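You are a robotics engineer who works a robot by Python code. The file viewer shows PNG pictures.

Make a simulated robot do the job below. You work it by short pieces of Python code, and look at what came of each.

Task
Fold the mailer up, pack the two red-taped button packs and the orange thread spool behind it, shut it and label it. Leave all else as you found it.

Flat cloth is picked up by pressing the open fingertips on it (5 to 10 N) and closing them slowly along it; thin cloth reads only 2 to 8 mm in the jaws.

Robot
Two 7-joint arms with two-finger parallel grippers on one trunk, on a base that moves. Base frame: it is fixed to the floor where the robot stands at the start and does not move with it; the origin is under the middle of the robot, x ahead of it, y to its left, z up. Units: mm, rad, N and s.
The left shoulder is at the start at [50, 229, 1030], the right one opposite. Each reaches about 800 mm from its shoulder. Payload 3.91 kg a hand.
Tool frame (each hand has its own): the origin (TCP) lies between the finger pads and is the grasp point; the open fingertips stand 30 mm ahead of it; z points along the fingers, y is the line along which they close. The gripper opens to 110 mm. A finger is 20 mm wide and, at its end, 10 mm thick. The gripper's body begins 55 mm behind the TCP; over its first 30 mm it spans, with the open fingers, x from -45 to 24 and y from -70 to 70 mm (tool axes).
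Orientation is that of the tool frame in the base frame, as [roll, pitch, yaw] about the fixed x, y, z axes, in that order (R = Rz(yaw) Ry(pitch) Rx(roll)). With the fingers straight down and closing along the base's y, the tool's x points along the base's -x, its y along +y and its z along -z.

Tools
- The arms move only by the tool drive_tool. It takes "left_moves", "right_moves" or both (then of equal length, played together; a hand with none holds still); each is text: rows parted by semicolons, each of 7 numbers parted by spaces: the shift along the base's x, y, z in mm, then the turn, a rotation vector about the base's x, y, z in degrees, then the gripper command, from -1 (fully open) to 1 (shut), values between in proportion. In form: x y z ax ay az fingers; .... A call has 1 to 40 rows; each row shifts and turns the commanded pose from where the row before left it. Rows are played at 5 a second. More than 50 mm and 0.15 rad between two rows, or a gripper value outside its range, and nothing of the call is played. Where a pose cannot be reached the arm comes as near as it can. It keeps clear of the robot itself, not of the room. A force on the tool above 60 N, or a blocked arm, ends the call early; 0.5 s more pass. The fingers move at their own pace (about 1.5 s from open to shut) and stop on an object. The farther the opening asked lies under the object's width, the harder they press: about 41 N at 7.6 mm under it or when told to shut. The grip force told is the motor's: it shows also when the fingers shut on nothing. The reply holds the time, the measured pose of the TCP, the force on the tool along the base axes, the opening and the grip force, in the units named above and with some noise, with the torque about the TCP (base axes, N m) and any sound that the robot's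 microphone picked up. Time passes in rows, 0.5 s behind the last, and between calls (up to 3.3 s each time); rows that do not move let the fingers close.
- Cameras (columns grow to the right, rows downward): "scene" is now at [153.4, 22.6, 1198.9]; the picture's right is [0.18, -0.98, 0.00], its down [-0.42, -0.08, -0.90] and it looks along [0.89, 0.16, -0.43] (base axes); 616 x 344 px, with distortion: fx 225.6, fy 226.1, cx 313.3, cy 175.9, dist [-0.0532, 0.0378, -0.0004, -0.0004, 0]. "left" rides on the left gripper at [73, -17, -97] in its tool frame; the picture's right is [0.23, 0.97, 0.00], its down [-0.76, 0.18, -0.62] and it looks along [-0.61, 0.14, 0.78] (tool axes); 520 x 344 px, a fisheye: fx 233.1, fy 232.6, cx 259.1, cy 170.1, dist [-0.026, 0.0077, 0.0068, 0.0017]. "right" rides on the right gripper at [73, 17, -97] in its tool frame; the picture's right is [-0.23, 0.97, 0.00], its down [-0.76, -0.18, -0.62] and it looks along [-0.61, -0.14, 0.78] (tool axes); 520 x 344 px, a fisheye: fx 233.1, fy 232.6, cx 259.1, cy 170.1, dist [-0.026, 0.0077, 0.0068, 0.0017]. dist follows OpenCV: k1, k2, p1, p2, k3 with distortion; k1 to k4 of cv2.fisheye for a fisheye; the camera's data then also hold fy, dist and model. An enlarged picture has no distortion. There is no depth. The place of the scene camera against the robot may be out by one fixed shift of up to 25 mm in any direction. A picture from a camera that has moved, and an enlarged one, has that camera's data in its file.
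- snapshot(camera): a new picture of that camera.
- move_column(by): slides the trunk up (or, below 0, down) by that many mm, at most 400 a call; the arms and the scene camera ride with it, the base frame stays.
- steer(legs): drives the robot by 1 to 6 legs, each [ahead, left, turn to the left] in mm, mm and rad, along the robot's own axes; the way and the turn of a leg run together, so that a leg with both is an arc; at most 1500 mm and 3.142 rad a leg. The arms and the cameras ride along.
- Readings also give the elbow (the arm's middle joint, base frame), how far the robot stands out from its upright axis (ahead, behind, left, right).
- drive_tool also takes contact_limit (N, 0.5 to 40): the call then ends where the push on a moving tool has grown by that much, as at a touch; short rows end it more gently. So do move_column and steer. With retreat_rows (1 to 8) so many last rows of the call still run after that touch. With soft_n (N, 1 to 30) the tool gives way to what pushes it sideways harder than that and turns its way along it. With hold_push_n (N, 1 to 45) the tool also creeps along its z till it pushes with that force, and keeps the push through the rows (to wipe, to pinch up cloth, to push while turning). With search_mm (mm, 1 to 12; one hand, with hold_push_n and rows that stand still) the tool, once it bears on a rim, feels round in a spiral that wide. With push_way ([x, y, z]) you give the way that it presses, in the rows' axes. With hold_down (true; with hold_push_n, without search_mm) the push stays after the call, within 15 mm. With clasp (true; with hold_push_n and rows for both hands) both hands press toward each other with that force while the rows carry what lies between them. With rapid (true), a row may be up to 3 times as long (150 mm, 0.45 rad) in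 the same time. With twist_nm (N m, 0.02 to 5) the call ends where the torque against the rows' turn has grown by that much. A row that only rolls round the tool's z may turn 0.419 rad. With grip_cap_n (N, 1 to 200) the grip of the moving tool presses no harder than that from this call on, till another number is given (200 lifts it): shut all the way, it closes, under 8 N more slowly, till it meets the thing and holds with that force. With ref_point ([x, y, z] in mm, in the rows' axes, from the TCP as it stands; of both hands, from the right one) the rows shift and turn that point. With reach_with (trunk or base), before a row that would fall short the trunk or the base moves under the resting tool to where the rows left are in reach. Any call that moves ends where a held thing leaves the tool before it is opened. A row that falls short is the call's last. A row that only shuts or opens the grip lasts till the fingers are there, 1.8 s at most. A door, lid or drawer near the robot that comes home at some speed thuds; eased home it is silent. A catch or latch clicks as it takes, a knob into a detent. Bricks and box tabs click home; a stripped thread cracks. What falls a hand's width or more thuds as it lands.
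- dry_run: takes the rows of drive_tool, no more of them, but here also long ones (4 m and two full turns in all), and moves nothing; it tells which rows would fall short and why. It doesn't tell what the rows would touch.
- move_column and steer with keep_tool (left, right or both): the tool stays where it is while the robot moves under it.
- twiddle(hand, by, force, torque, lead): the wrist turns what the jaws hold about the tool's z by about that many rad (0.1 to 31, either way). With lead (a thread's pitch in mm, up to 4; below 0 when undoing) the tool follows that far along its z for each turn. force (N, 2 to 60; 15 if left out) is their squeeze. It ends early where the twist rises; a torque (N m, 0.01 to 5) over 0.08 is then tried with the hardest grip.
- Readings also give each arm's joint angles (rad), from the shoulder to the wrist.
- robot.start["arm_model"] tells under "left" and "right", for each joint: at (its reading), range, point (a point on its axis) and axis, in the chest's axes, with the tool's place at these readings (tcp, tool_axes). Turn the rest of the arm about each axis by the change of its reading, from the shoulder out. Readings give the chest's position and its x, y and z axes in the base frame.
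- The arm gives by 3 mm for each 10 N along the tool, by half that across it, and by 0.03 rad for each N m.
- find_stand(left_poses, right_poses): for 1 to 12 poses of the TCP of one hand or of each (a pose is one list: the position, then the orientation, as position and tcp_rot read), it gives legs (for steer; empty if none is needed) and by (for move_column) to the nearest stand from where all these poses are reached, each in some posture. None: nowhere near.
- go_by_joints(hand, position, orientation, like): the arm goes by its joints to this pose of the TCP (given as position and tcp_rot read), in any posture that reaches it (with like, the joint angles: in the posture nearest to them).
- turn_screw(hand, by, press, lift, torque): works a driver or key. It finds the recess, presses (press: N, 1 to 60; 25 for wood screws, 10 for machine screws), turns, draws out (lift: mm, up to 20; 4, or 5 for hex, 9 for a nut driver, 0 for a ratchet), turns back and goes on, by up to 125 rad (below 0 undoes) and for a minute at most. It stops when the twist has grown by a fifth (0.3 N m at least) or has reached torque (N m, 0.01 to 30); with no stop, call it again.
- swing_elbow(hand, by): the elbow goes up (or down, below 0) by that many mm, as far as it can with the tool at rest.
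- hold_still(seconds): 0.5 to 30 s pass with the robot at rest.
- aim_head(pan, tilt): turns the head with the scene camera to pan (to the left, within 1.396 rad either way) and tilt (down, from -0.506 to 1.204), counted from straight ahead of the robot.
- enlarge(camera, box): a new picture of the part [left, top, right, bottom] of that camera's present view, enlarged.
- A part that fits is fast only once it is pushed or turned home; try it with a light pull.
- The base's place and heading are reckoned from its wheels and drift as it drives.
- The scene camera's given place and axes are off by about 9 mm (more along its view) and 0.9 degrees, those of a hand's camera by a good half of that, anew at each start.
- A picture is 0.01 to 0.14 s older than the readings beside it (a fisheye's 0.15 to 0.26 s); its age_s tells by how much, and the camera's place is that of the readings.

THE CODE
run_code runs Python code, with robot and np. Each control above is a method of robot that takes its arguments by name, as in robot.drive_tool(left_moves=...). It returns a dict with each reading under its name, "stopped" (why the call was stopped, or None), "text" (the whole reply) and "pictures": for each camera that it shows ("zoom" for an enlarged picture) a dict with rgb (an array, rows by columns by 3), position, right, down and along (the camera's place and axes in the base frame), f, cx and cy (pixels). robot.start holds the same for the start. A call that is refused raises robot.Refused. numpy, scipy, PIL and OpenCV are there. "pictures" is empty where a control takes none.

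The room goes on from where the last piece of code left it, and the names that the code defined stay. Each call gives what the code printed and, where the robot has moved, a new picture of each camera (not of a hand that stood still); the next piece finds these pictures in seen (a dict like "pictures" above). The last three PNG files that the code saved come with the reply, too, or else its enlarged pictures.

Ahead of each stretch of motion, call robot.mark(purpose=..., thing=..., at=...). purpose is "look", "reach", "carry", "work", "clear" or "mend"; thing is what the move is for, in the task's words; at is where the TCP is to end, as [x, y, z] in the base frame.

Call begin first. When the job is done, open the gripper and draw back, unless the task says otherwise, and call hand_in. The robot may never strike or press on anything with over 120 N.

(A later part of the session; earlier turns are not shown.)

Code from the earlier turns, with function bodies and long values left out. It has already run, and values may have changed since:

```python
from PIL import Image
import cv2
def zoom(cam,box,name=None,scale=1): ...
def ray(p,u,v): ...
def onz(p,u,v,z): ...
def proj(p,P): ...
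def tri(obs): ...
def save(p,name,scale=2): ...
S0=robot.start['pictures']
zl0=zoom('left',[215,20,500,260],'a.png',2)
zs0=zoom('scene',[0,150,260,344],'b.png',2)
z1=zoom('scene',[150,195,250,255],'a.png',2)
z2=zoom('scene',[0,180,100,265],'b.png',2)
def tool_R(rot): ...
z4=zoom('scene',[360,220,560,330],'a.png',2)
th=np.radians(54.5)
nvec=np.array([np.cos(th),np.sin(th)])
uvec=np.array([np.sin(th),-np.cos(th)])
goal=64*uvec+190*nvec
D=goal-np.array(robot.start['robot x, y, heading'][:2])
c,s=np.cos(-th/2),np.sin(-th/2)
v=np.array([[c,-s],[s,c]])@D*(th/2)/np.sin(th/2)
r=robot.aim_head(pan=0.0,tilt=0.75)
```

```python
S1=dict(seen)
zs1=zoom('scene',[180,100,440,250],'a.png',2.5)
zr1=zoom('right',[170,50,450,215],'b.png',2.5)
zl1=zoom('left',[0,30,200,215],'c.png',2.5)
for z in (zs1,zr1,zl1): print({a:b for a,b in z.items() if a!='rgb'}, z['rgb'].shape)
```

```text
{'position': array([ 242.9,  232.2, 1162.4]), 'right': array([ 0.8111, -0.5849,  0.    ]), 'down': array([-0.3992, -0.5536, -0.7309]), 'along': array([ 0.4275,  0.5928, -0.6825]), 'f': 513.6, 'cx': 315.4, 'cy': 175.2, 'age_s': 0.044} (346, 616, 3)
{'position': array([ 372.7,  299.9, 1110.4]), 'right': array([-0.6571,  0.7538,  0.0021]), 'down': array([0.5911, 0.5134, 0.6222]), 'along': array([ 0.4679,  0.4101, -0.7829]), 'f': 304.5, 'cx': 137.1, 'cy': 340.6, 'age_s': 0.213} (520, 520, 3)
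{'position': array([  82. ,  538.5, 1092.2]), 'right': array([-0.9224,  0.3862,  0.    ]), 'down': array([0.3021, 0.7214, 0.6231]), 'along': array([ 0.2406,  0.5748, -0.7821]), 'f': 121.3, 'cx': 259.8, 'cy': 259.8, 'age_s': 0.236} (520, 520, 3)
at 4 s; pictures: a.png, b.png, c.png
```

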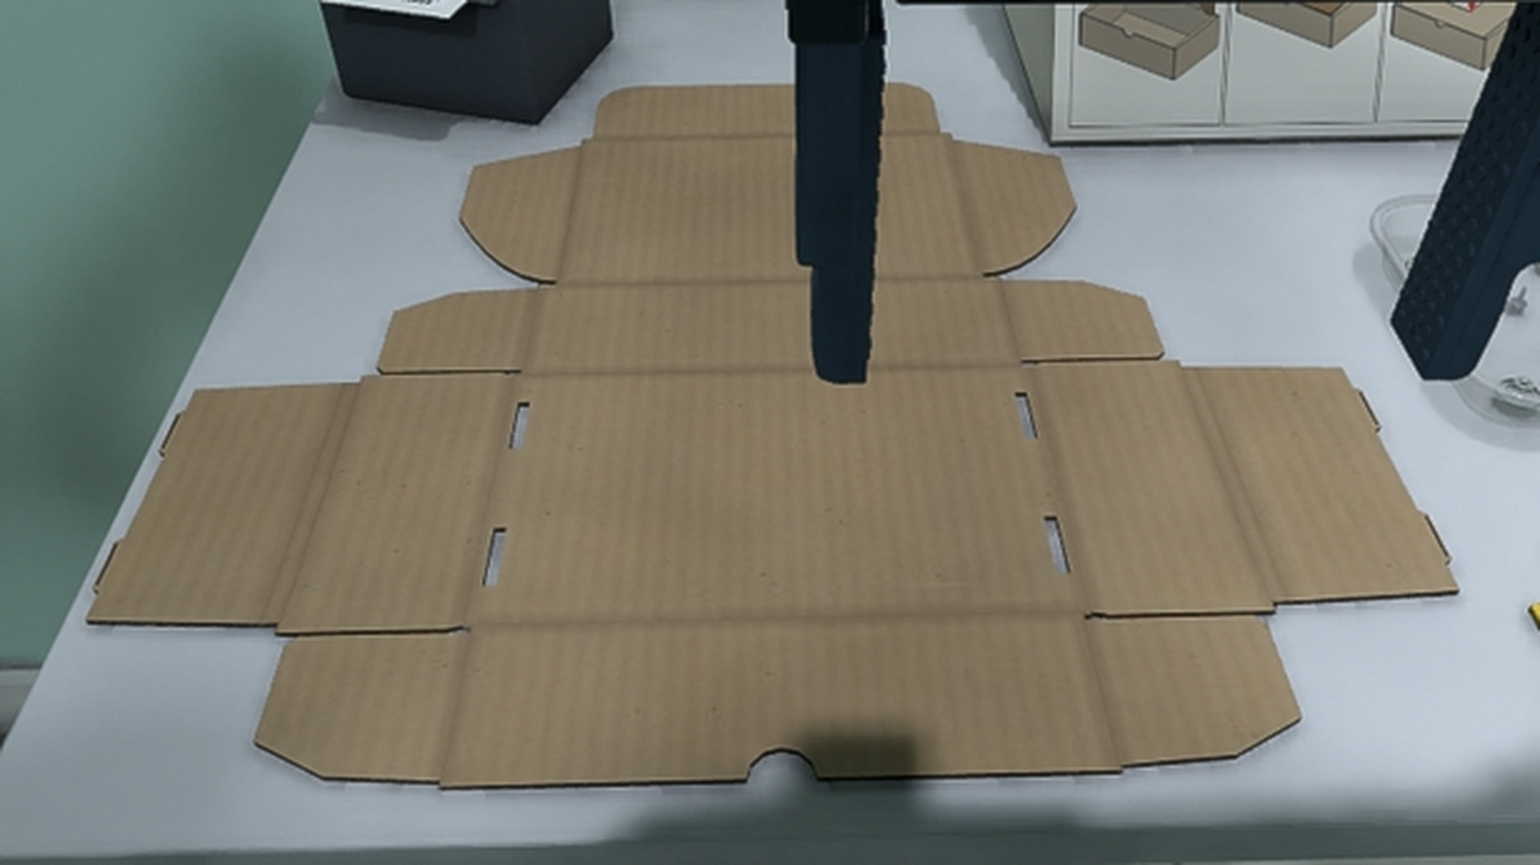

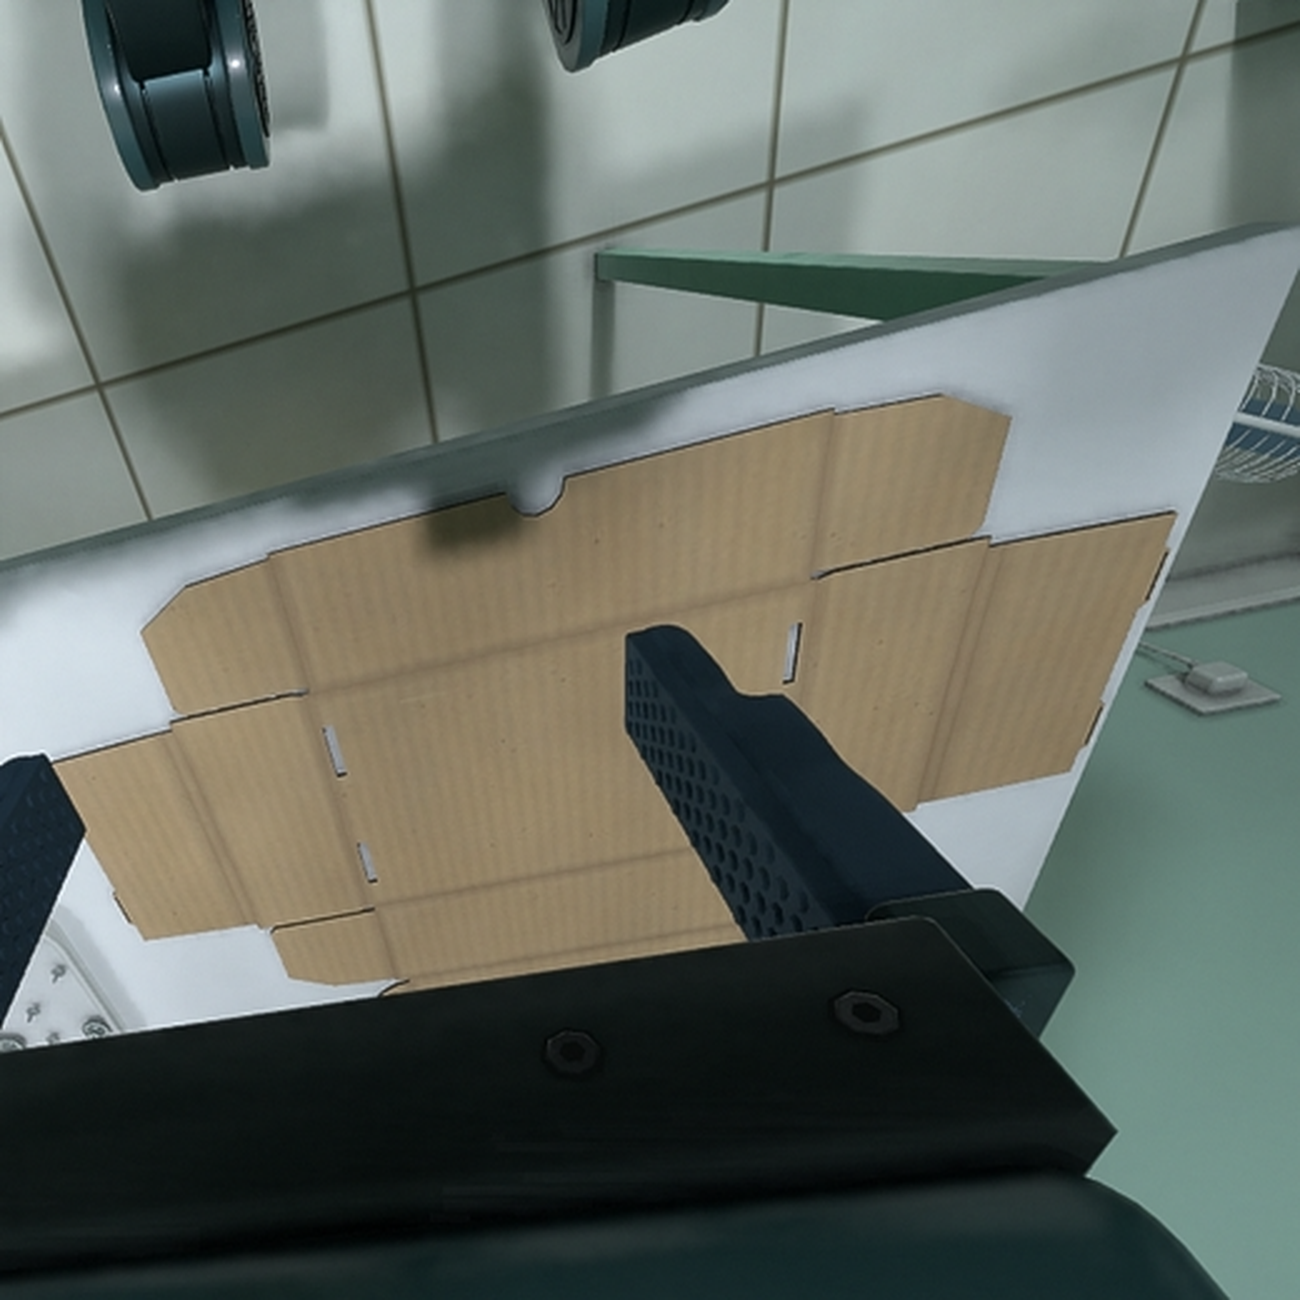

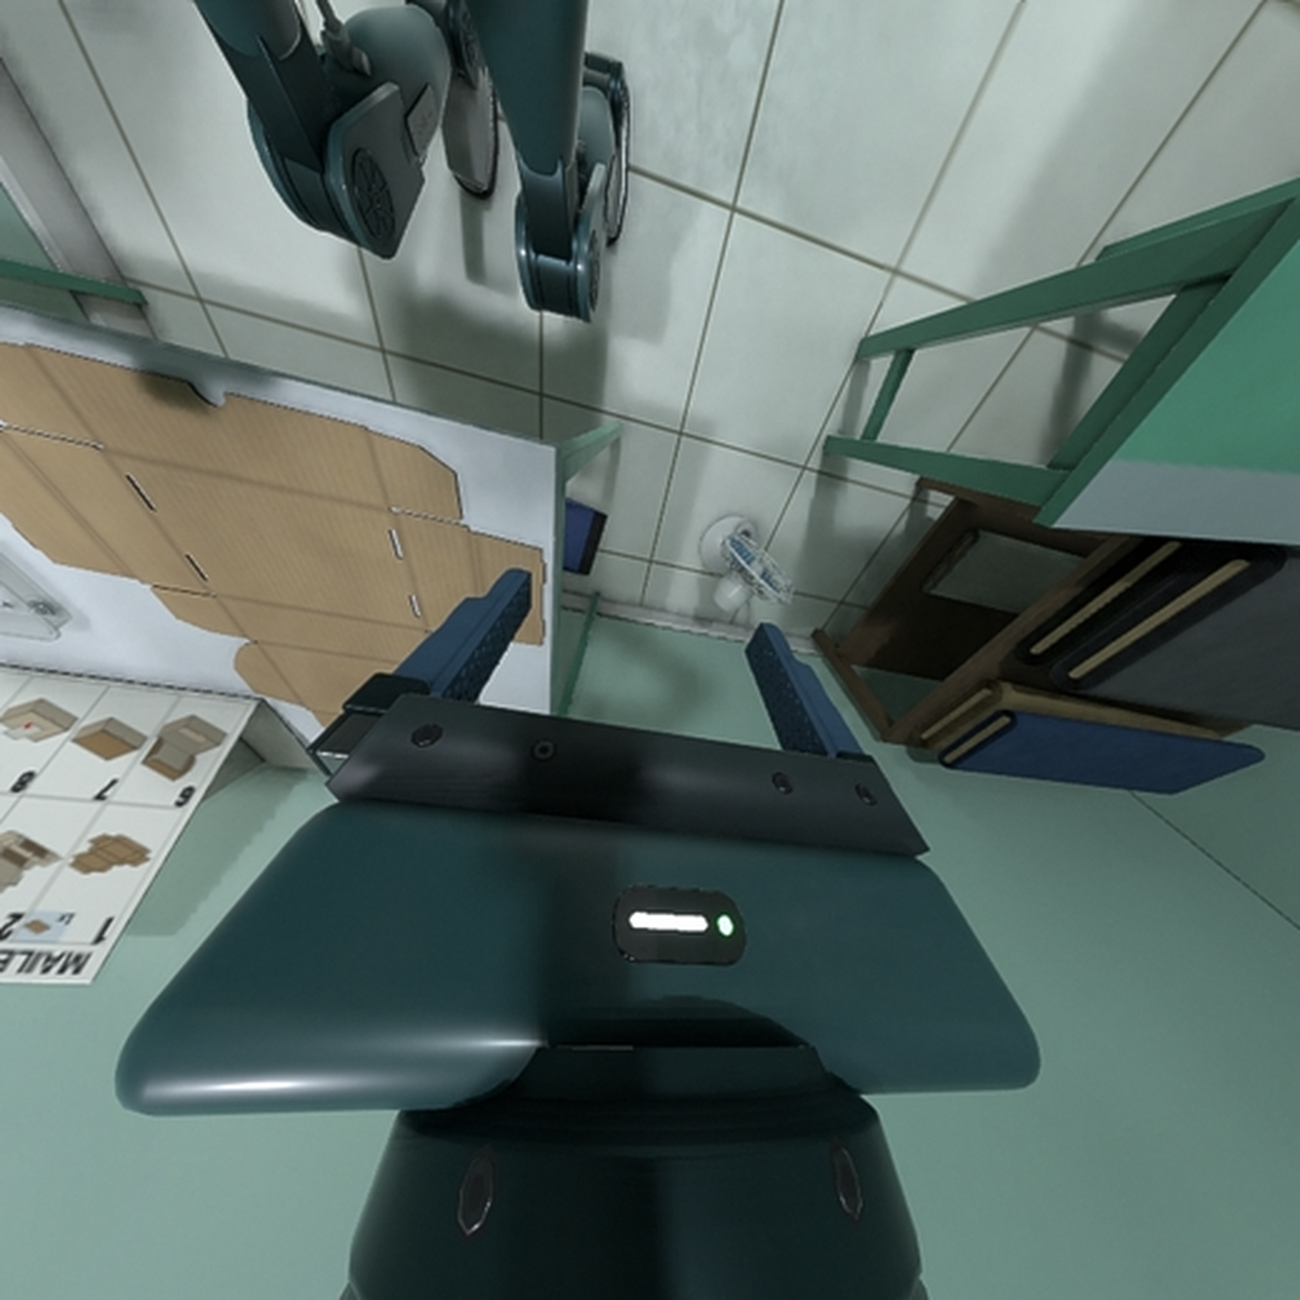

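```python
zl1=zoom('left',[60,40,190,170],'a.png',2.5)
zs2=zoom('scene',[185,180,285,245],'b.png',2.5)
zs3=zoom('scene',[340,180,440,245],'c.png',2.5)
for z in (zl1,zs2,zs3): print({a:b for a,b in z.items() if a in('f','cx','cy')}, z['rgb'].shape)
```

```text
{'f': 478.5, 'cx': 666.3, 'cy': 478.1} (520, 520, 3)
{'f': 1183.6, 'cx': 724.1, 'cy': -21.4} (346, 616, 3)
{'f': 1182.1, 'cx': -99.7, 'cy': -21.4} (346, 616, 3)
at 4 s; pictures: a.png, b.png, c.png
```

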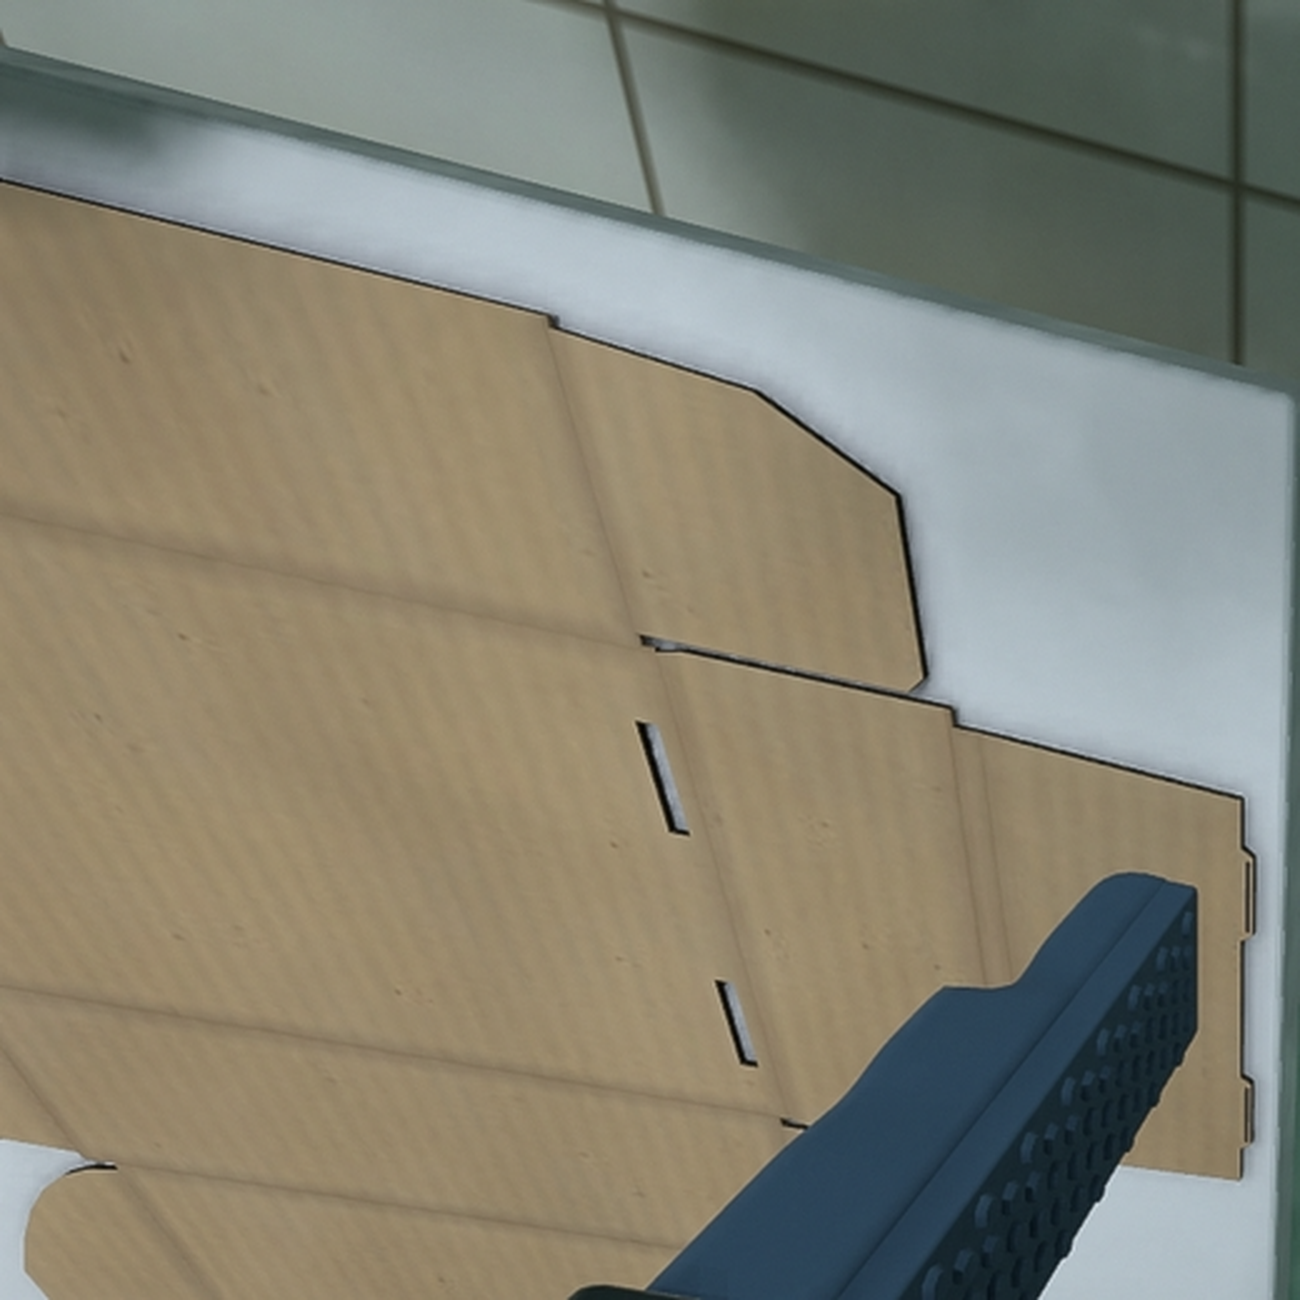

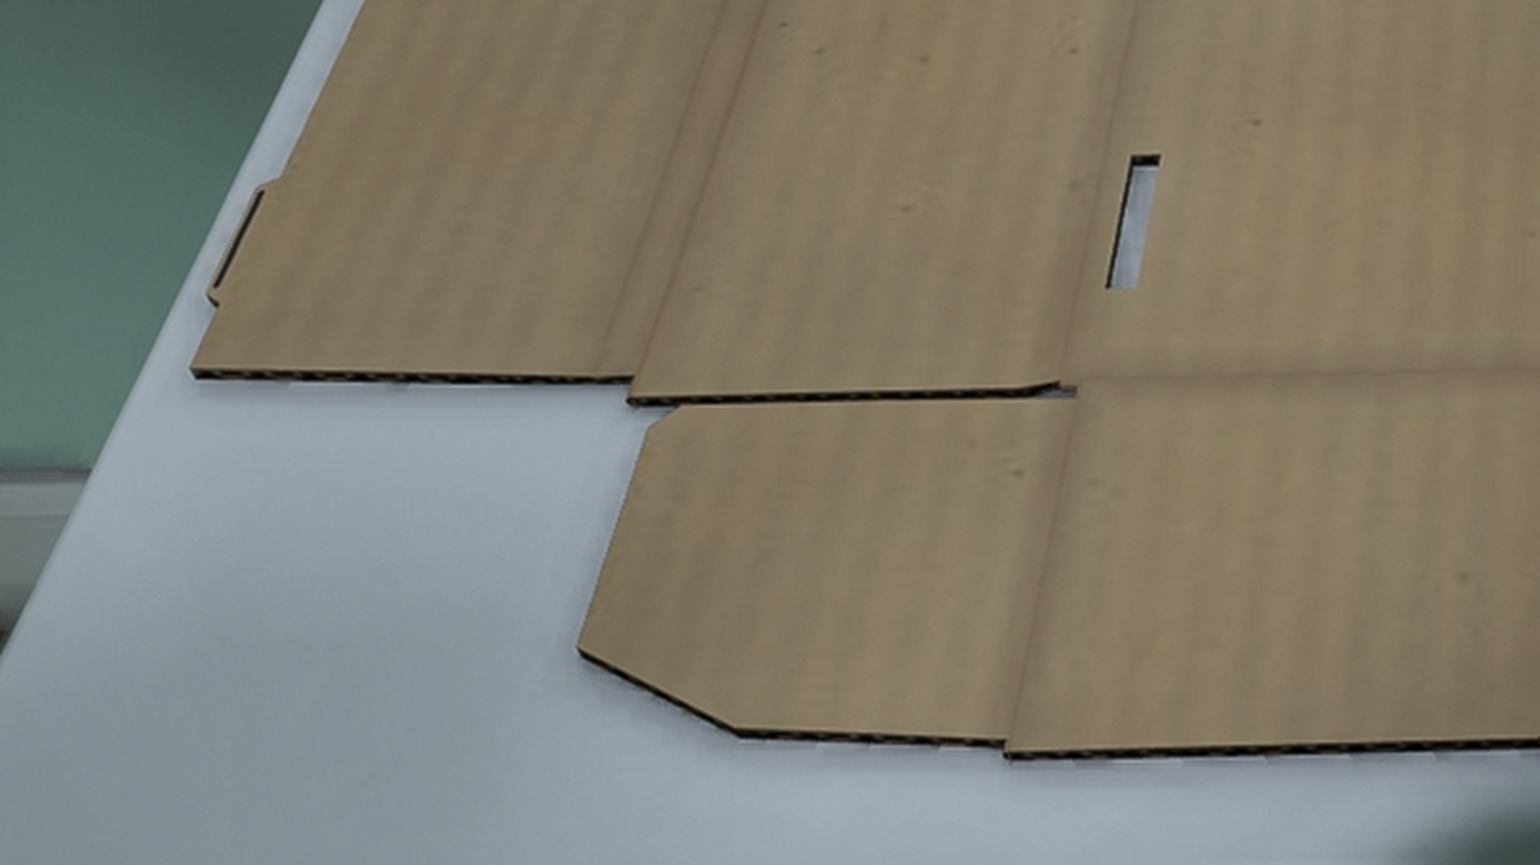

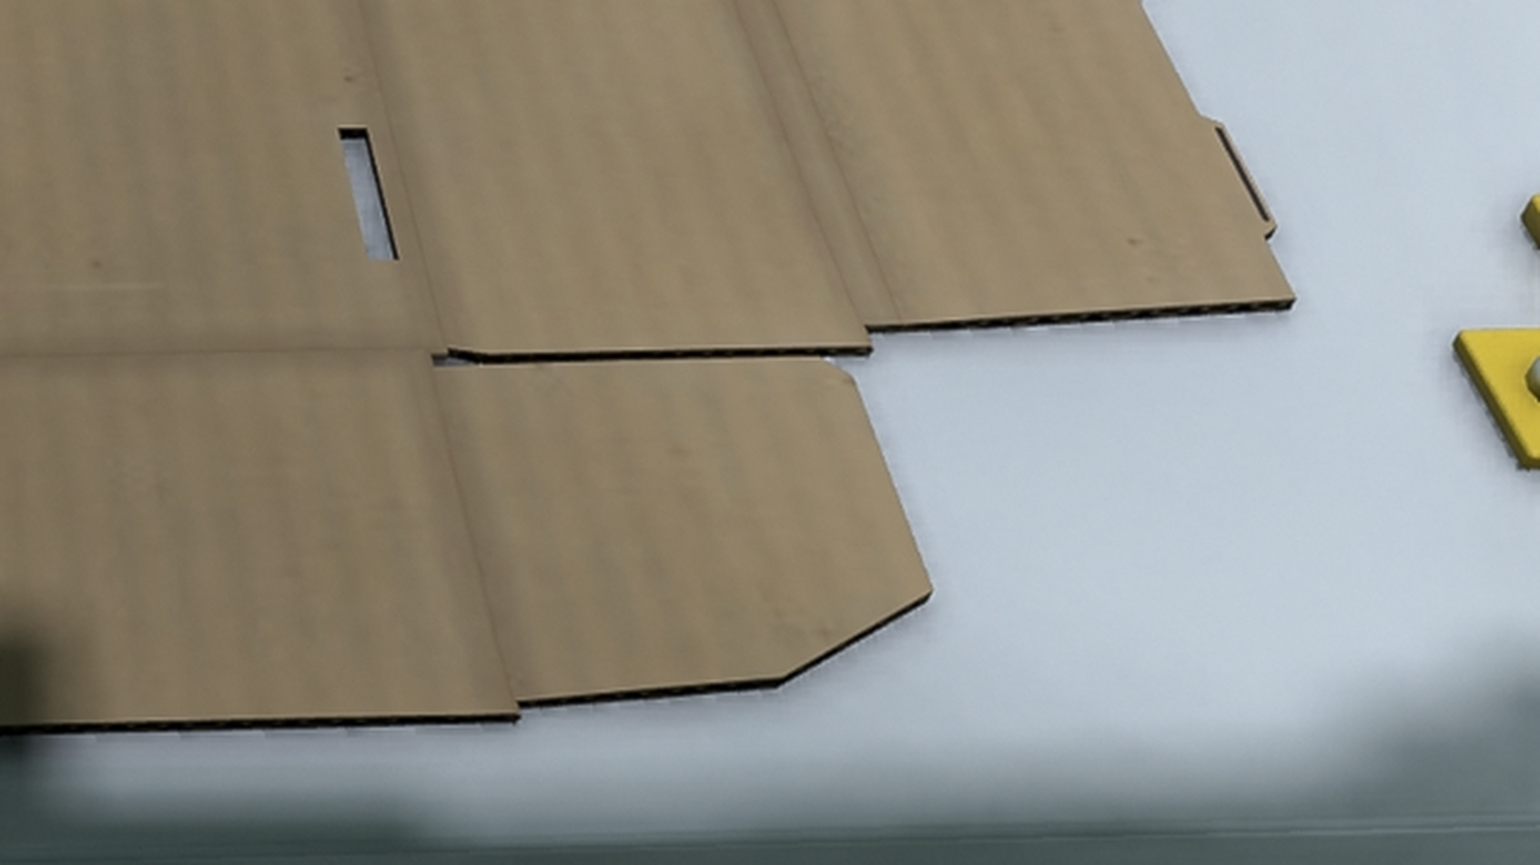

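```python
from scipy.spatial.transform import Rotation as Rot
from scipy.optimize import least_squares
R1=r  # readings at the stand
OBS={
'zs1':(zs1,2.5,'scene',1,dict(fwL=(440,786),fwR=(1121,768),eFL1=(255,742),eFL2=(323,777),eFR1=(1301,716),eFR2=(1238,756),iLf=(87,621),iLb=(196,390),iRf=(1459,591),iRb=(1343,368),oLf=(276,632),oLb=(362,376),oRf=(1275,610),sLF=(494,557),sLB=(520,425),sRF=(1057,545),sRB=(1026,415),dL1=(460,216),dL2=(473,166),nL=(748,779),nR=(818,777))),
'zr1':(zr1,2.5,'right',1,dict(fwL=(834,410),fwR=(267,555),eFL1=(1012,418),eFL2=(942,395),eFR1=(141,632),eFR2=(186,587),iLf=(1175,513),iLb=(1072,771),iRb=(146,940),oLf=(990,538),oLb=(916,810),oRf=(170,722),sLF=(793,653),sRF=(335,751),sRB=(367,862),nL=(565,479),nR=(505,494))),
'zl1':(zl1,2.5,'left',1,dict(fwL=(551,317),eFL1=(897,495),eFL2=(755,392),iLf=(1242,799),iLb=(1240,1178),oLf=(951,709),sLF=(664,778),sLB=(737,1023))),
'zl0':(zl0,2,'left',0,dict(fwL=(476,565),fwR=(251,739),eFL1=(584,515),eFL2=(538,526),eFR1=(216,782),eFR2=(223,764),iLf=(733,496),iLb=(742,643),oLf=(607,568),oLb=(641,703),iRf=(205,842),sLF=(516,668),sLB=(542,725),sRF=(312,795),sRB=(349,830),dL1=(634,795),dL2=(644,817),nL=(358,655),nR=(335,673))),
'zs0':(zs0,2,'scene',0,dict(fwL=(165,688),fwR=(675,415),eFR1=(761,350),eFR2=(733,382),iRf=(825,268),iRb=(759,208),oRf=(743,317),sLF=(187,542),sLB=(192,462),sRF=(619,342),dL1=(93,368),dL2=(99,333),nL=(436,547),nR=(488,518))),
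}
def tp(rd,h,v): return np.array(rd[h+'_position'])+tool_R(rd[h+'_tcp_rot'])@np.array(v,float)
FIX=[(z2,2,'scene',0,tp(robot.start,'left',[-10,55,30]),(835,423)),(z2,2,'scene',0,tp(robot.start,'left',[10,55,30]),(727,492)),
(z4,2,'scene',0,tp(robot.start,'right',[-10,-55,30]),(822,440)),(z4,2,'scene',0,tp(robot.start,'right',[10,-55,30]),(893,552)),
(zs1,2.5,'scene',1,tp(R1,'right',[-10,-55,30]),(1391,321)),(zs1,2.5,'scene',1,tp(R1,'right',[10,-55,30]),(1422,379)),(zs1,2.5,'scene',1,tp(R1,'right',[10,55,30]),(866,382)),
(zr1,2.5,'right',1,tp(R1,'right',[10,55,30]),(626,635)),(zr1,2.5,'right',1,tp(R1,'right',[-10,55,30]),(626,730)),
(zl1,2.5,'left',1,tp(R1,'left',[10,-55,30]),(1197,888)),(zl1,2.5,'left',1,tp(R1,'left',[-10,-55,30]),(1197,1035))]
names=sorted({k for o in OBS.values() for k in o[4]})
HEAD={0:0.0,1:0.945}
def corr(p,cam,cal,heading):
    q=dict(p); A=np.array([p['right'],p['down'],p['along']],float).T
    c=cal[cam]
    pos=np.array(p['position'],float)+A@c[:3]
    if cam=='scene': pos=pos+Rot.from_euler('z',heading).apply(cal['shift'])
    A2=A@Rot.from_rotvec(c[3:6]).as_matrix()
    q['position']=pos;q['right'],q['down'],q['along']=A2.T
    return q
def unpack(x):
    cal=dict(scene=x[0:6],left=x[6:12],right=x[12:18],shift=x[18:21]); od=x[21:24]; z0=x[24]
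    return cal,od,z0,x[25:].reshape(-1,3)
def px(u,s): return (np.array(u)+0.5)/s-0.5
def resid(x):
    cal,od,z0,P=unpack(x); out=[]
    for p,s,cam,st,d in OBS.values():
        q=corr(p,cam,cal,HEAD[st]); Q=np.array([P[names.index(k)] for k in d])
        if st==0: Q=Rot.from_euler('z',od[2]).apply(Q)+[od[0],od[1],0]
        out.append(((proj(q,Q)-px(list(d.values()),s))/0.6).ravel())
    for p,s,cam,st,X,uv in FIX:
        q=corr(p,cam,cal,HEAD[st]); dist=np.linalg.norm(X-q['position'])
        out.append(((proj(q,X)-px(uv,s))/(p['f']/dist*1.0)).ravel())
    out+= [cal['scene'][:3]/[4,4,7],cal['scene'][3:]/0.009,cal['left'][:3]/[2.5,2.5,4],cal['left'][3:]/0.005,cal['right'][:3]/[2.5,2.5,4],cal['right'][3:]/0.005,cal['shift']/12,od/[6,6,0.012]]
    out.append(np.array([(P[i,2]-z0)/(0.3 if k[0]=='s' else 4) for i,k in enumerate(names)]))
    return np.concatenate(out)
P0=[]
for k in names:
    for p,s,cam,st,d in OBS.values():
        if k in d: P0.append(onz(p,*px(d[k],s),820));break
x0=np.r_[np.zeros(24),820,np.ravel(P0)]
sol=least_squares(resid,x0,x_scale='jac',loss='soft_l1')
CAL,od,z0,P=unpack(sol.x)
print(sol.cost,len(sol.fun),{k:v.round(4) for k,v in CAL.items()},od,z0)
cov=np.linalg.inv(sol.jac.T@sol.jac);print('sd z0',np.sqrt(cov[24,24]),np.sqrt(np.diag(cov))[25:31])
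Rw=Rot.from_euler('z',0.945).as_matrix()
for k,X in zip(names,P): print(k,((X-[162.1,119.2,0])@Rw).round(1))
```

```text
47.919797980414586 225 {'scene': array([ 8.32610e+00,  3.69035e+01,  3.10104e+01, -2.30000e-03,
       -8.00000e-04,  7.30000e-03]), 'left': array([-0.6746, -3.2005, -1.5171, -0.0039,  0.0057, -0.0062]), 'right': array([ 2.1465, -1.1298, -0.2922, -0.0046,  0.0076, -0.0046]), 'shift': array([ 1.7859, -1.781 , 34.0671])} [ 2.53057072e+00  1.75823539e+00 -2.25099016e-03] 802.1375933628793
sd z0 1.2315675451920285 [2.46935324 6.15804162 3.61824605 3.20515877 7.97149275 4.46584176]
dL1 [665.5 150.1 803. ]
dL2 [708.6 151.3 804.6]
eFL1 [369.6 161.2 801.4]
eFL2 [356.9 136.2 801.1]
eFR1 [ 376.  -171.7  802.1]
eFR2 [ 362.3 -148.   800.9]
fwL [353.5  99.5 800.6]
fwR [ 357.7 -111.2  801.8]
iLb [538.  235.6 803.3]
iLf [418.8 233.5 801.6]
iRb [ 547.8 -239.   802.3]
iRf [ 427.6 -241.7  802.3]
nL [355.5   4.9 800. ]
nR [355.9 -17.2 800.4]
oLb [547.9 169.7 801.7]
oLf [413.2 166.7 801.4]
oRf [ 419.9 -175.9  800.9]
sLB [516.   98.8 802.2]
sLF [446.4  97.5 802.1]
sRB [ 520.  -103.8  802.1]
sRF [ 450.3 -105.3  802.2]
at 4 s; pictures: none, as the robot has not moved
```

```python
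sol=least_squares(resid,x0,x_scale='jac')
CAL,od,z0,P=unpack(sol.x)
print(sol.cost,{k:v.round(4) for k,v in CAL.items()},od,z0)
i=0
for n,o in OBS.items():
    m=len(o[4]); print(n,{k:tuple((sol.fun[i+2*j:i+2*j+2]*0.6).round(1)) for j,k in enumerate(o[4]) if np.abs(sol.fun[i+2*j:i+2*j+2]).max()>1.2}); i+=2*m
print(sol.fun[i:i+2*len(FIX)].reshape(-1,2).round(1))
for p,s,cam,st,X,uv in FIX: print(cam,st,(proj(p,X)*s).round(),uv)
for k,X in zip(names,P): print(k,((X-[162.1,119.2,0])@Rw).round(1))
```

```text
87.79365692580129 {'scene': array([ 1.54138e+01,  2.40149e+01,  2.89208e+01, -1.10000e-03,
        2.10000e-03,  5.40000e-03]), 'left': array([-0.9874, -3.1065, -0.7903, -0.0042,  0.0045, -0.0079]), 'right': array([ 3.1321, -1.6056,  0.7795, -0.0077,  0.0046, -0.0056]), 'shift': array([-3.9303,  6.1873, 21.5509])} [ 1.66198069  0.56152459 -0.00231562] 801.760307495928
zs1 {'fwR': (np.float64(0.7), np.float64(0.1))}
zr1 {}
zl1 {}
zl0 {'fwL': (np.float64(0.8), np.float64(-0.4)), 'eFL2': (np.float64(-0.9), np.float64(0.4)), 'eFR1': (np.float64(0.2), np.float64(1.1))}
zs0 {'fwL': (np.float64(1.0), np.float64(1.2))}
[[ 0.9 -1.4]
 [-0.9 -0.4]
 [-2.2 -0.7]
 [-2.4 -0.1]
 [ 1.9 -0.9]
 [ 2.9  0.2]
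 [ 1.7  0.1]
 [-0.4 -1.6]
 [-0.6 -0.7]
 [ 0.5 -1.8]
 [ 0.5 -1.2]]
scene 0 [[969. 417.]] (835, 423)
scene 0 [[866. 486.]] (727, 492)
scene 0 [[785. 428.]] (822, 440)
scene 0 [[847. 533.]] (893, 552)
scene 1 [[1420.  376.]] (1391, 321)
scene 1 [[1455.  440.]] (1422, 379)
scene 1 [[918. 439.]] (866, 382)
right 1 [[641. 622.]] (626, 635)
right 1 [[640. 722.]] (626, 730)
left 1 [[1193.  852.]] (1197, 888)
left 1 [[1195. 1008.]] (1197, 1035)
dL1 [665.8 148.8 802.4]
dL2 [709.2 150.  803.9]
eFL1 [370.7 160.2 800.7]
eFL2 [358.  135.2 800.5]
eFR1 [ 376.9 -171.6  802.4]
eFR2 [ 363.3 -148.   801.2]
fwL [354.6  98.7 800.5]
fwR [ 358.7 -111.4  802. ]
iLb [539.5 234.8 802.1]
iLf [420.1 232.6 800.4]
iRb [ 549.2 -239.6  802.1]
iRf [ 429.  -242.   802.3]
nL [356.5   4.3 800.2]
nR [356.9 -17.7 800.6]
oLb [548.5 168.5 801.3]
oLf [414.4 165.7 800.6]
oRf [ 420.9 -176.   801.1]
sLB [517.1  97.9 801.8]
sLF [447.4  96.6 801.7]
sRB [ 521.3 -104.4  801.8]
sRF [ 451.6 -105.7  801.8]
at 4 s; pictures: none, as the robot has not moved
```

```python
def corr(p,cam,cal,heading=None):
    q=dict(p); A=np.array([p['right'],p['down'],p['along']],float).T
    c=cal[cam]
    pos=np.array(p['position'],float)+A@c[:3]
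    if cam=='scene': pos=pos+cal['shift']
    A2=A@Rot.from_rotvec(c[3:6]).as_matrix()
    q['position']=pos;q['right'],q['down'],q['along']=A2.T
    return q
sol=least_squares(resid,x0,x_scale='jac')
CAL,od,z0,P=unpack(sol.x)
print(sol.cost,{k:v.round(4) for k,v in CAL.items()},od,z0)
i=2*sum(len(o[4]) for o in OBS.values())
print(sol.fun[i:i+2*len(FIX)].reshape(-1,2).round(1))
for k,X in zip(names,P): print(k,((X-[162.1,119.2,0])@Rw).round(1))
```

```text
39.375932998340495 {'scene': array([-5.8100e+00,  2.8916e+00,  7.3772e+00, -2.2000e-03,  1.0000e-04,
        6.6000e-03]), 'left': array([-0.4319, -2.8877, -1.9295, -0.0033,  0.0041, -0.0064]), 'right': array([ 2.1546, -1.363 , -0.5655, -0.0055,  0.0046, -0.0048]), 'shift': array([ 10.9527, -13.0451,  -7.0743])} [ 1.49473915  2.67581299 -0.00271754] 801.9111468829575
[[ 1.3 -1.2]
 [-0.5 -0.2]
 [-0.6 -0.4]
 [-0.8  0.3]
 [-0.1 -1.2]
 [ 0.7 -0.2]
 [ 0.6 -0.1]
 [-0.  -1.2]
 [-0.2 -0.4]
 [ 0.4 -1.5]
 [ 0.5 -1. ]]
dL1 [665.7 149.  802.4]
dL2 [709.2 150.3 803.9]
eFL1 [369.7 160.4 801. ]
eFL2 [357.  135.2 800.7]
eFR1 [ 375.4 -172.3  802.8]
eFR2 [ 361.9 -148.7  801.5]
fwL [353.5  98.4 800.5]
fwR [ 357.4 -112.   802.3]
iLb [538.8 234.9 802.5]
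iLf [419.2 232.9 800.8]
iRb [ 547.3 -239.9  802.8]
iRf [ 427.  -242.2  803.2]
nL [355.2   3.8 800.4]
nR [355.6 -18.2 800.8]
oLb [548.3 168.7 801.1]
oLf [413.5 165.9 800.9]
oRf [ 419.4 -176.6  801.5]
sLB [516.3  97.7 801.9]
sLF [446.5  96.4 801.8]
sRB [ 520.2 -105.   801.9]
sRF [ 450.4 -106.3  802. ]
at 4 s; pictures: none, as the robot has not moved
```

```python
from PIL import ImageDraw
BO=np.array([162.1,119.2,0])+Rw@np.array([483.4,-4.3,0]); BO[2]=0
BTH=0.945+np.radians(1.1)
RB=Rot.from_euler('z',BTH).as_matrix()
def B2W(p): return np.asarray(p,float)@RB.T+BO
def W2B(p): return (np.asarray(p,float)-BO)@RB
def C(p,cam): return corr(p,cam,CAL)
def topdown(p,cam,z,xr,yr,s=2,name='a.png',grid=20):
    q=C(p,cam)
    xs=np.arange(xr[1],xr[0],-1/s); ys=np.arange(yr[1],yr[0],-1/s)
    Y,X=np.meshgrid(ys,xs)
    Pw=B2W(np.stack([X.ravel(),Y.ravel(),np.full(X.size,z)],1))
    uv=proj(q,Pw).astype(np.float32).reshape(X.shape+(2,))
    im=Image.fromarray(cv2.remap(p['rgb'],uv[...,0],uv[...,1],cv2.INTER_CUBIC))
    d=ImageDraw.Draw(im,'RGBA')
    for x in range(int(np.ceil(xr[0]/grid))*grid,int(xr[1]),grid):
        v=(xr[1]-x)*s; d.line([(0,v),(im.width,v)],fill=(255,0,0,50)); d.text((2,v),str(x),fill=(255,0,0,255))
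    for y in range(int(np.ceil(yr[0]/grid))*grid,int(yr[1]),grid):
        u=(yr[1]-y)*s; d.line([(u,0),(u,im.height)],fill=(255,0,0,50)); d.text((u,2),str(y),fill=(255,0,0,255))
    im.save(name)
topdown(zs1,'scene',802,(-180,380),(-300,280),2.4,'a.png')
zs4=zoom('scene',[400,90,616,250],'b.png',2.2)
zs5=zoom('scene',[210,70,310,135],'c.png',2)
q=C(zs1,'scene')
for k,uv in dict(fwL=(440,786),fwR=(1121,768),hfL=(470,627),hfR=(1088,613),hbL=(522,374),hbR=(1021,362),hlL=(556,284),hlR=(985,277),hlL0=(540,288),hlR0=(1001,279),tuckL=(583,140),tuckR=(951,133),tuckL2=(594,137),tuckR2=(941,131),tuckTop=(700,85),beL=(378,368),beL2=(395,311),beL3=(454,293),beR=(1165,353),beR2=(1145,297),beR3=(1084,281),dL1=(460,216),dL2=(473,166),dR1=(1076,207),dR2=(1060,156),oLf=(276,632),oRf=(1275,610),iLf=(87,621),iRf=(1459,591),iLb=(196,390),iRb=(1343,368),eFL1=(255,742),eFL2=(323,777),tabL=(93,588),tabR=(1451,558),notch=(783,749)).items():
    print(k,W2B(onz(q,*px(uv,2.5),802)).round(1))
for k,uv in dict(edge1=(100,858),edge2=(1400,826),left1=(0,745),left2=(312,120),disp1=(345,95),disp2=(540,123),disp3=(612,40),sheet=(1052,145)).items():
    print(k,W2B(onz(q,*px(uv,2.5),799)).round(1))
```

```text
fwL [-128.8  104.6  802. ]
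fwR [-127.8 -105.   802. ]
hfL [-67.2 105.2 802. ]
hfR [ -66.7 -106.5  802. ]
hbL [ 66.3 104.7 802. ]
hbR [  68.1 -104.3  802. ]
hlL [129.   97.4 802. ]
hlR [128.7 -97.3 802. ]
hlL0 [126.2 104.3 802. ]
hlR0 [ 127.  -104.3  802. ]
tuckL [255.8  97.1 802. ]
tuckR [257.  -96.5 802. ]
tuckL2 [258.7  91.6 802. ]
tuckR2 [259.3 -91.5 802. ]
tuckTop [313.7  37.4 802. ]
beL [ 71.9 165.7 802. ]
beL2 [111.  166.4 802. ]
beL3 [123.6 142.5 802. ]
beR [  72.3 -166.1  802. ]
beR2 [ 111.6 -166.4  802. ]
beR3 [ 124.4 -141.6  802. ]
dL1 [185.9 150.  802. ]
dL2 [231.7 150.9 802. ]
dR1 [ 184.8 -149.2  802. ]
dR2 [ 232.2 -149.8  802. ]
oLf [-67.6 171.  802. ]
oRf [ -67.1 -171.   802. ]
iLf [-61.1 237.3 802. ]
iRf [ -60.4 -237.6  802. ]
iLb [ 59.8 237.9 802. ]
iRb [  60.4 -237.9  802. ]
eFL1 [-111.4  165.8  802. ]
eFL2 [-124.7  141.3  802. ]
tabL [-46.2 240.7 802. ]
tabR [ -45.1 -240.9  802. ]
notch [-1.183e+02 -7.000e-01  8.020e+02]
edge1 [-148.6  201.9  799. ]
edge2 [-148.  -185.2  799. ]
left1 [-108.4  248.2  799. ]
left2 [286.8 247.1 799. ]
disp1 [314.1 235.6 799. ]
disp2 [279.7 122.9 799. ]
disp3 [376.6  91.6 799. ]
sheet [ 248.3 -148.9  799. ]
at 4 s; pictures: a.png, b.png, c.png
```

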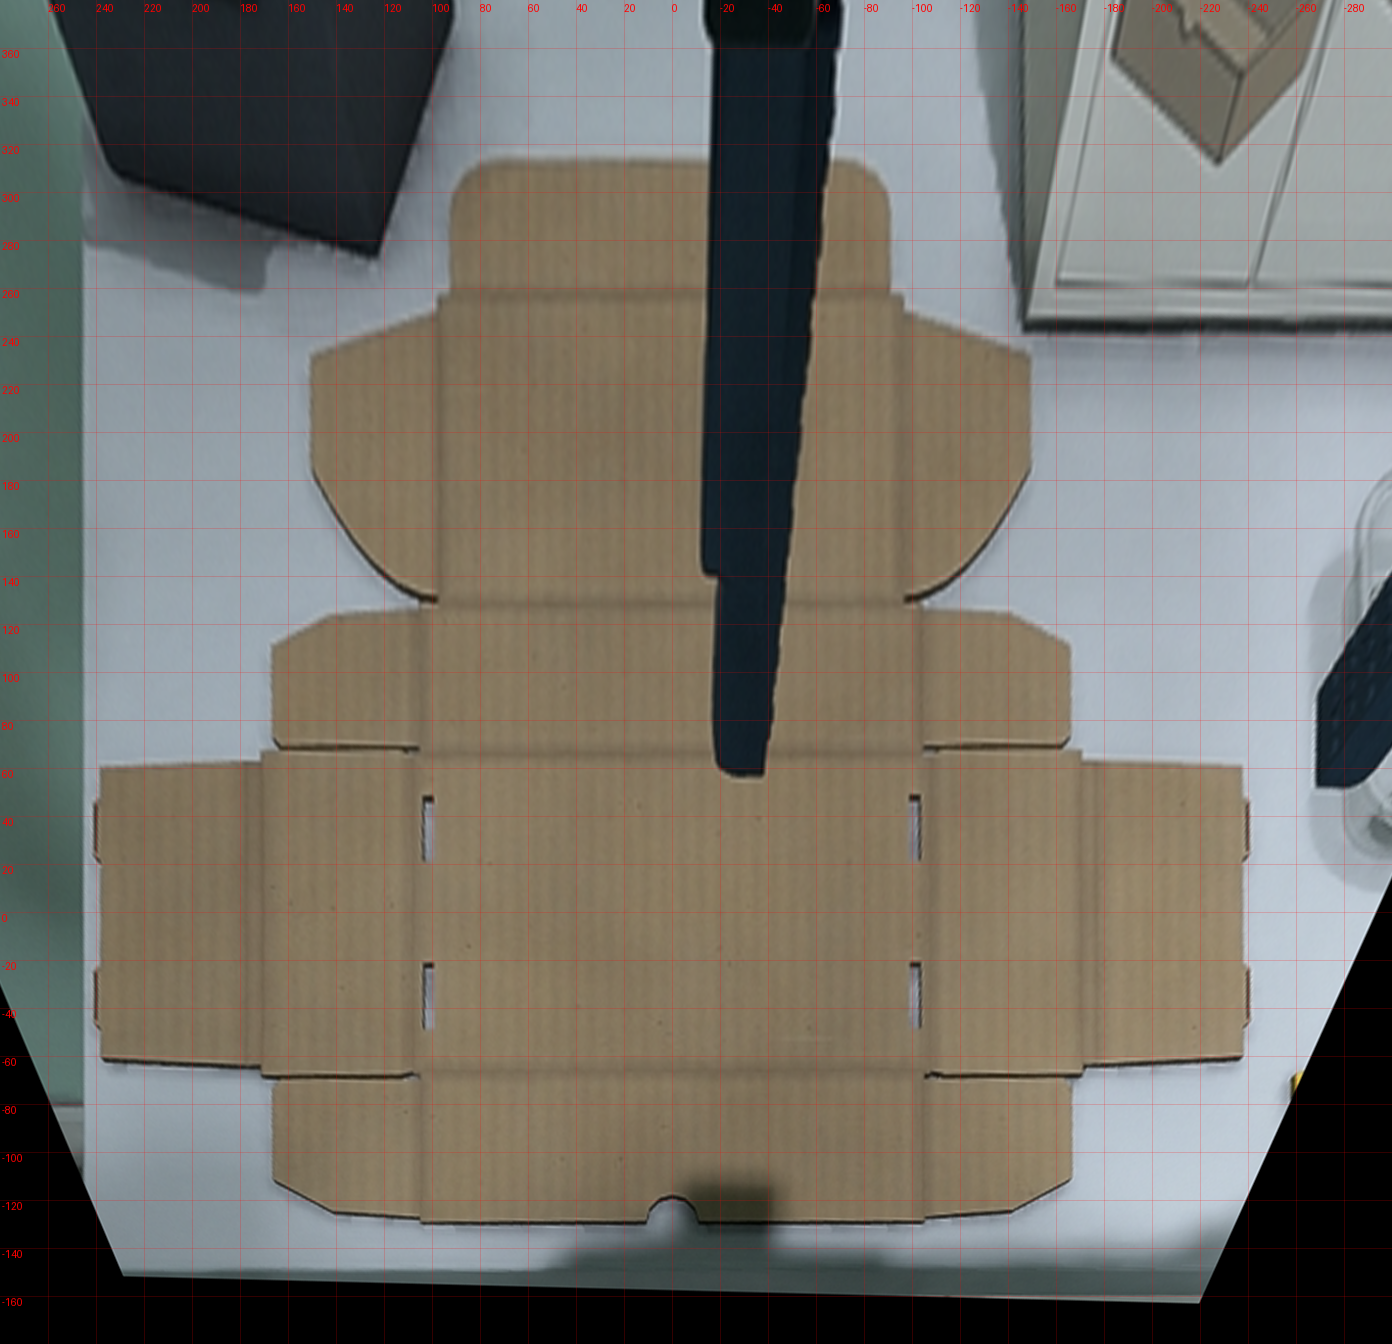

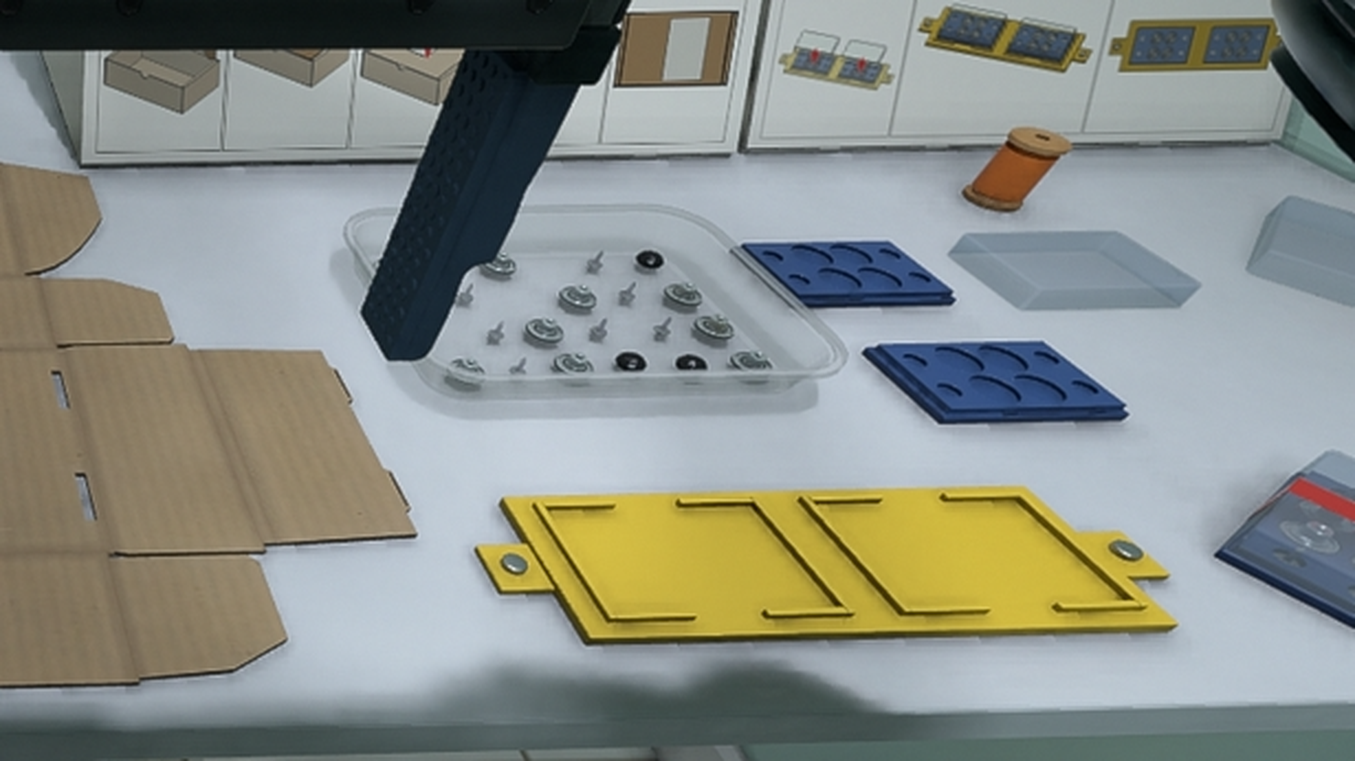

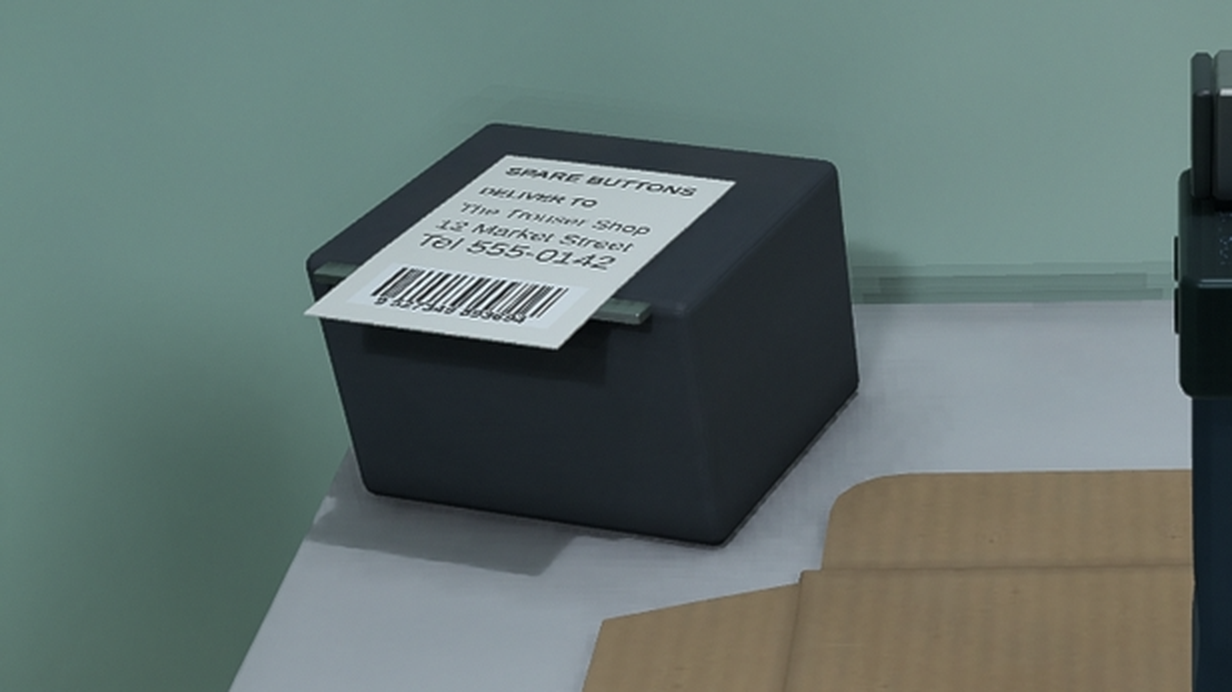

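```python
from scipy.spatial.transform import Slerp
from scipy.spatial import cKDTree
from matplotlib.path import Path as MPath
```

```text
Traceback (most recent call last):
  File "code14", line 4, in <module>
    from matplotlib.path import Path as MPath
ModuleNotFoundError: No module named 'matplotlib'
at 4 s; pictures: none, as the robot has not moved
```

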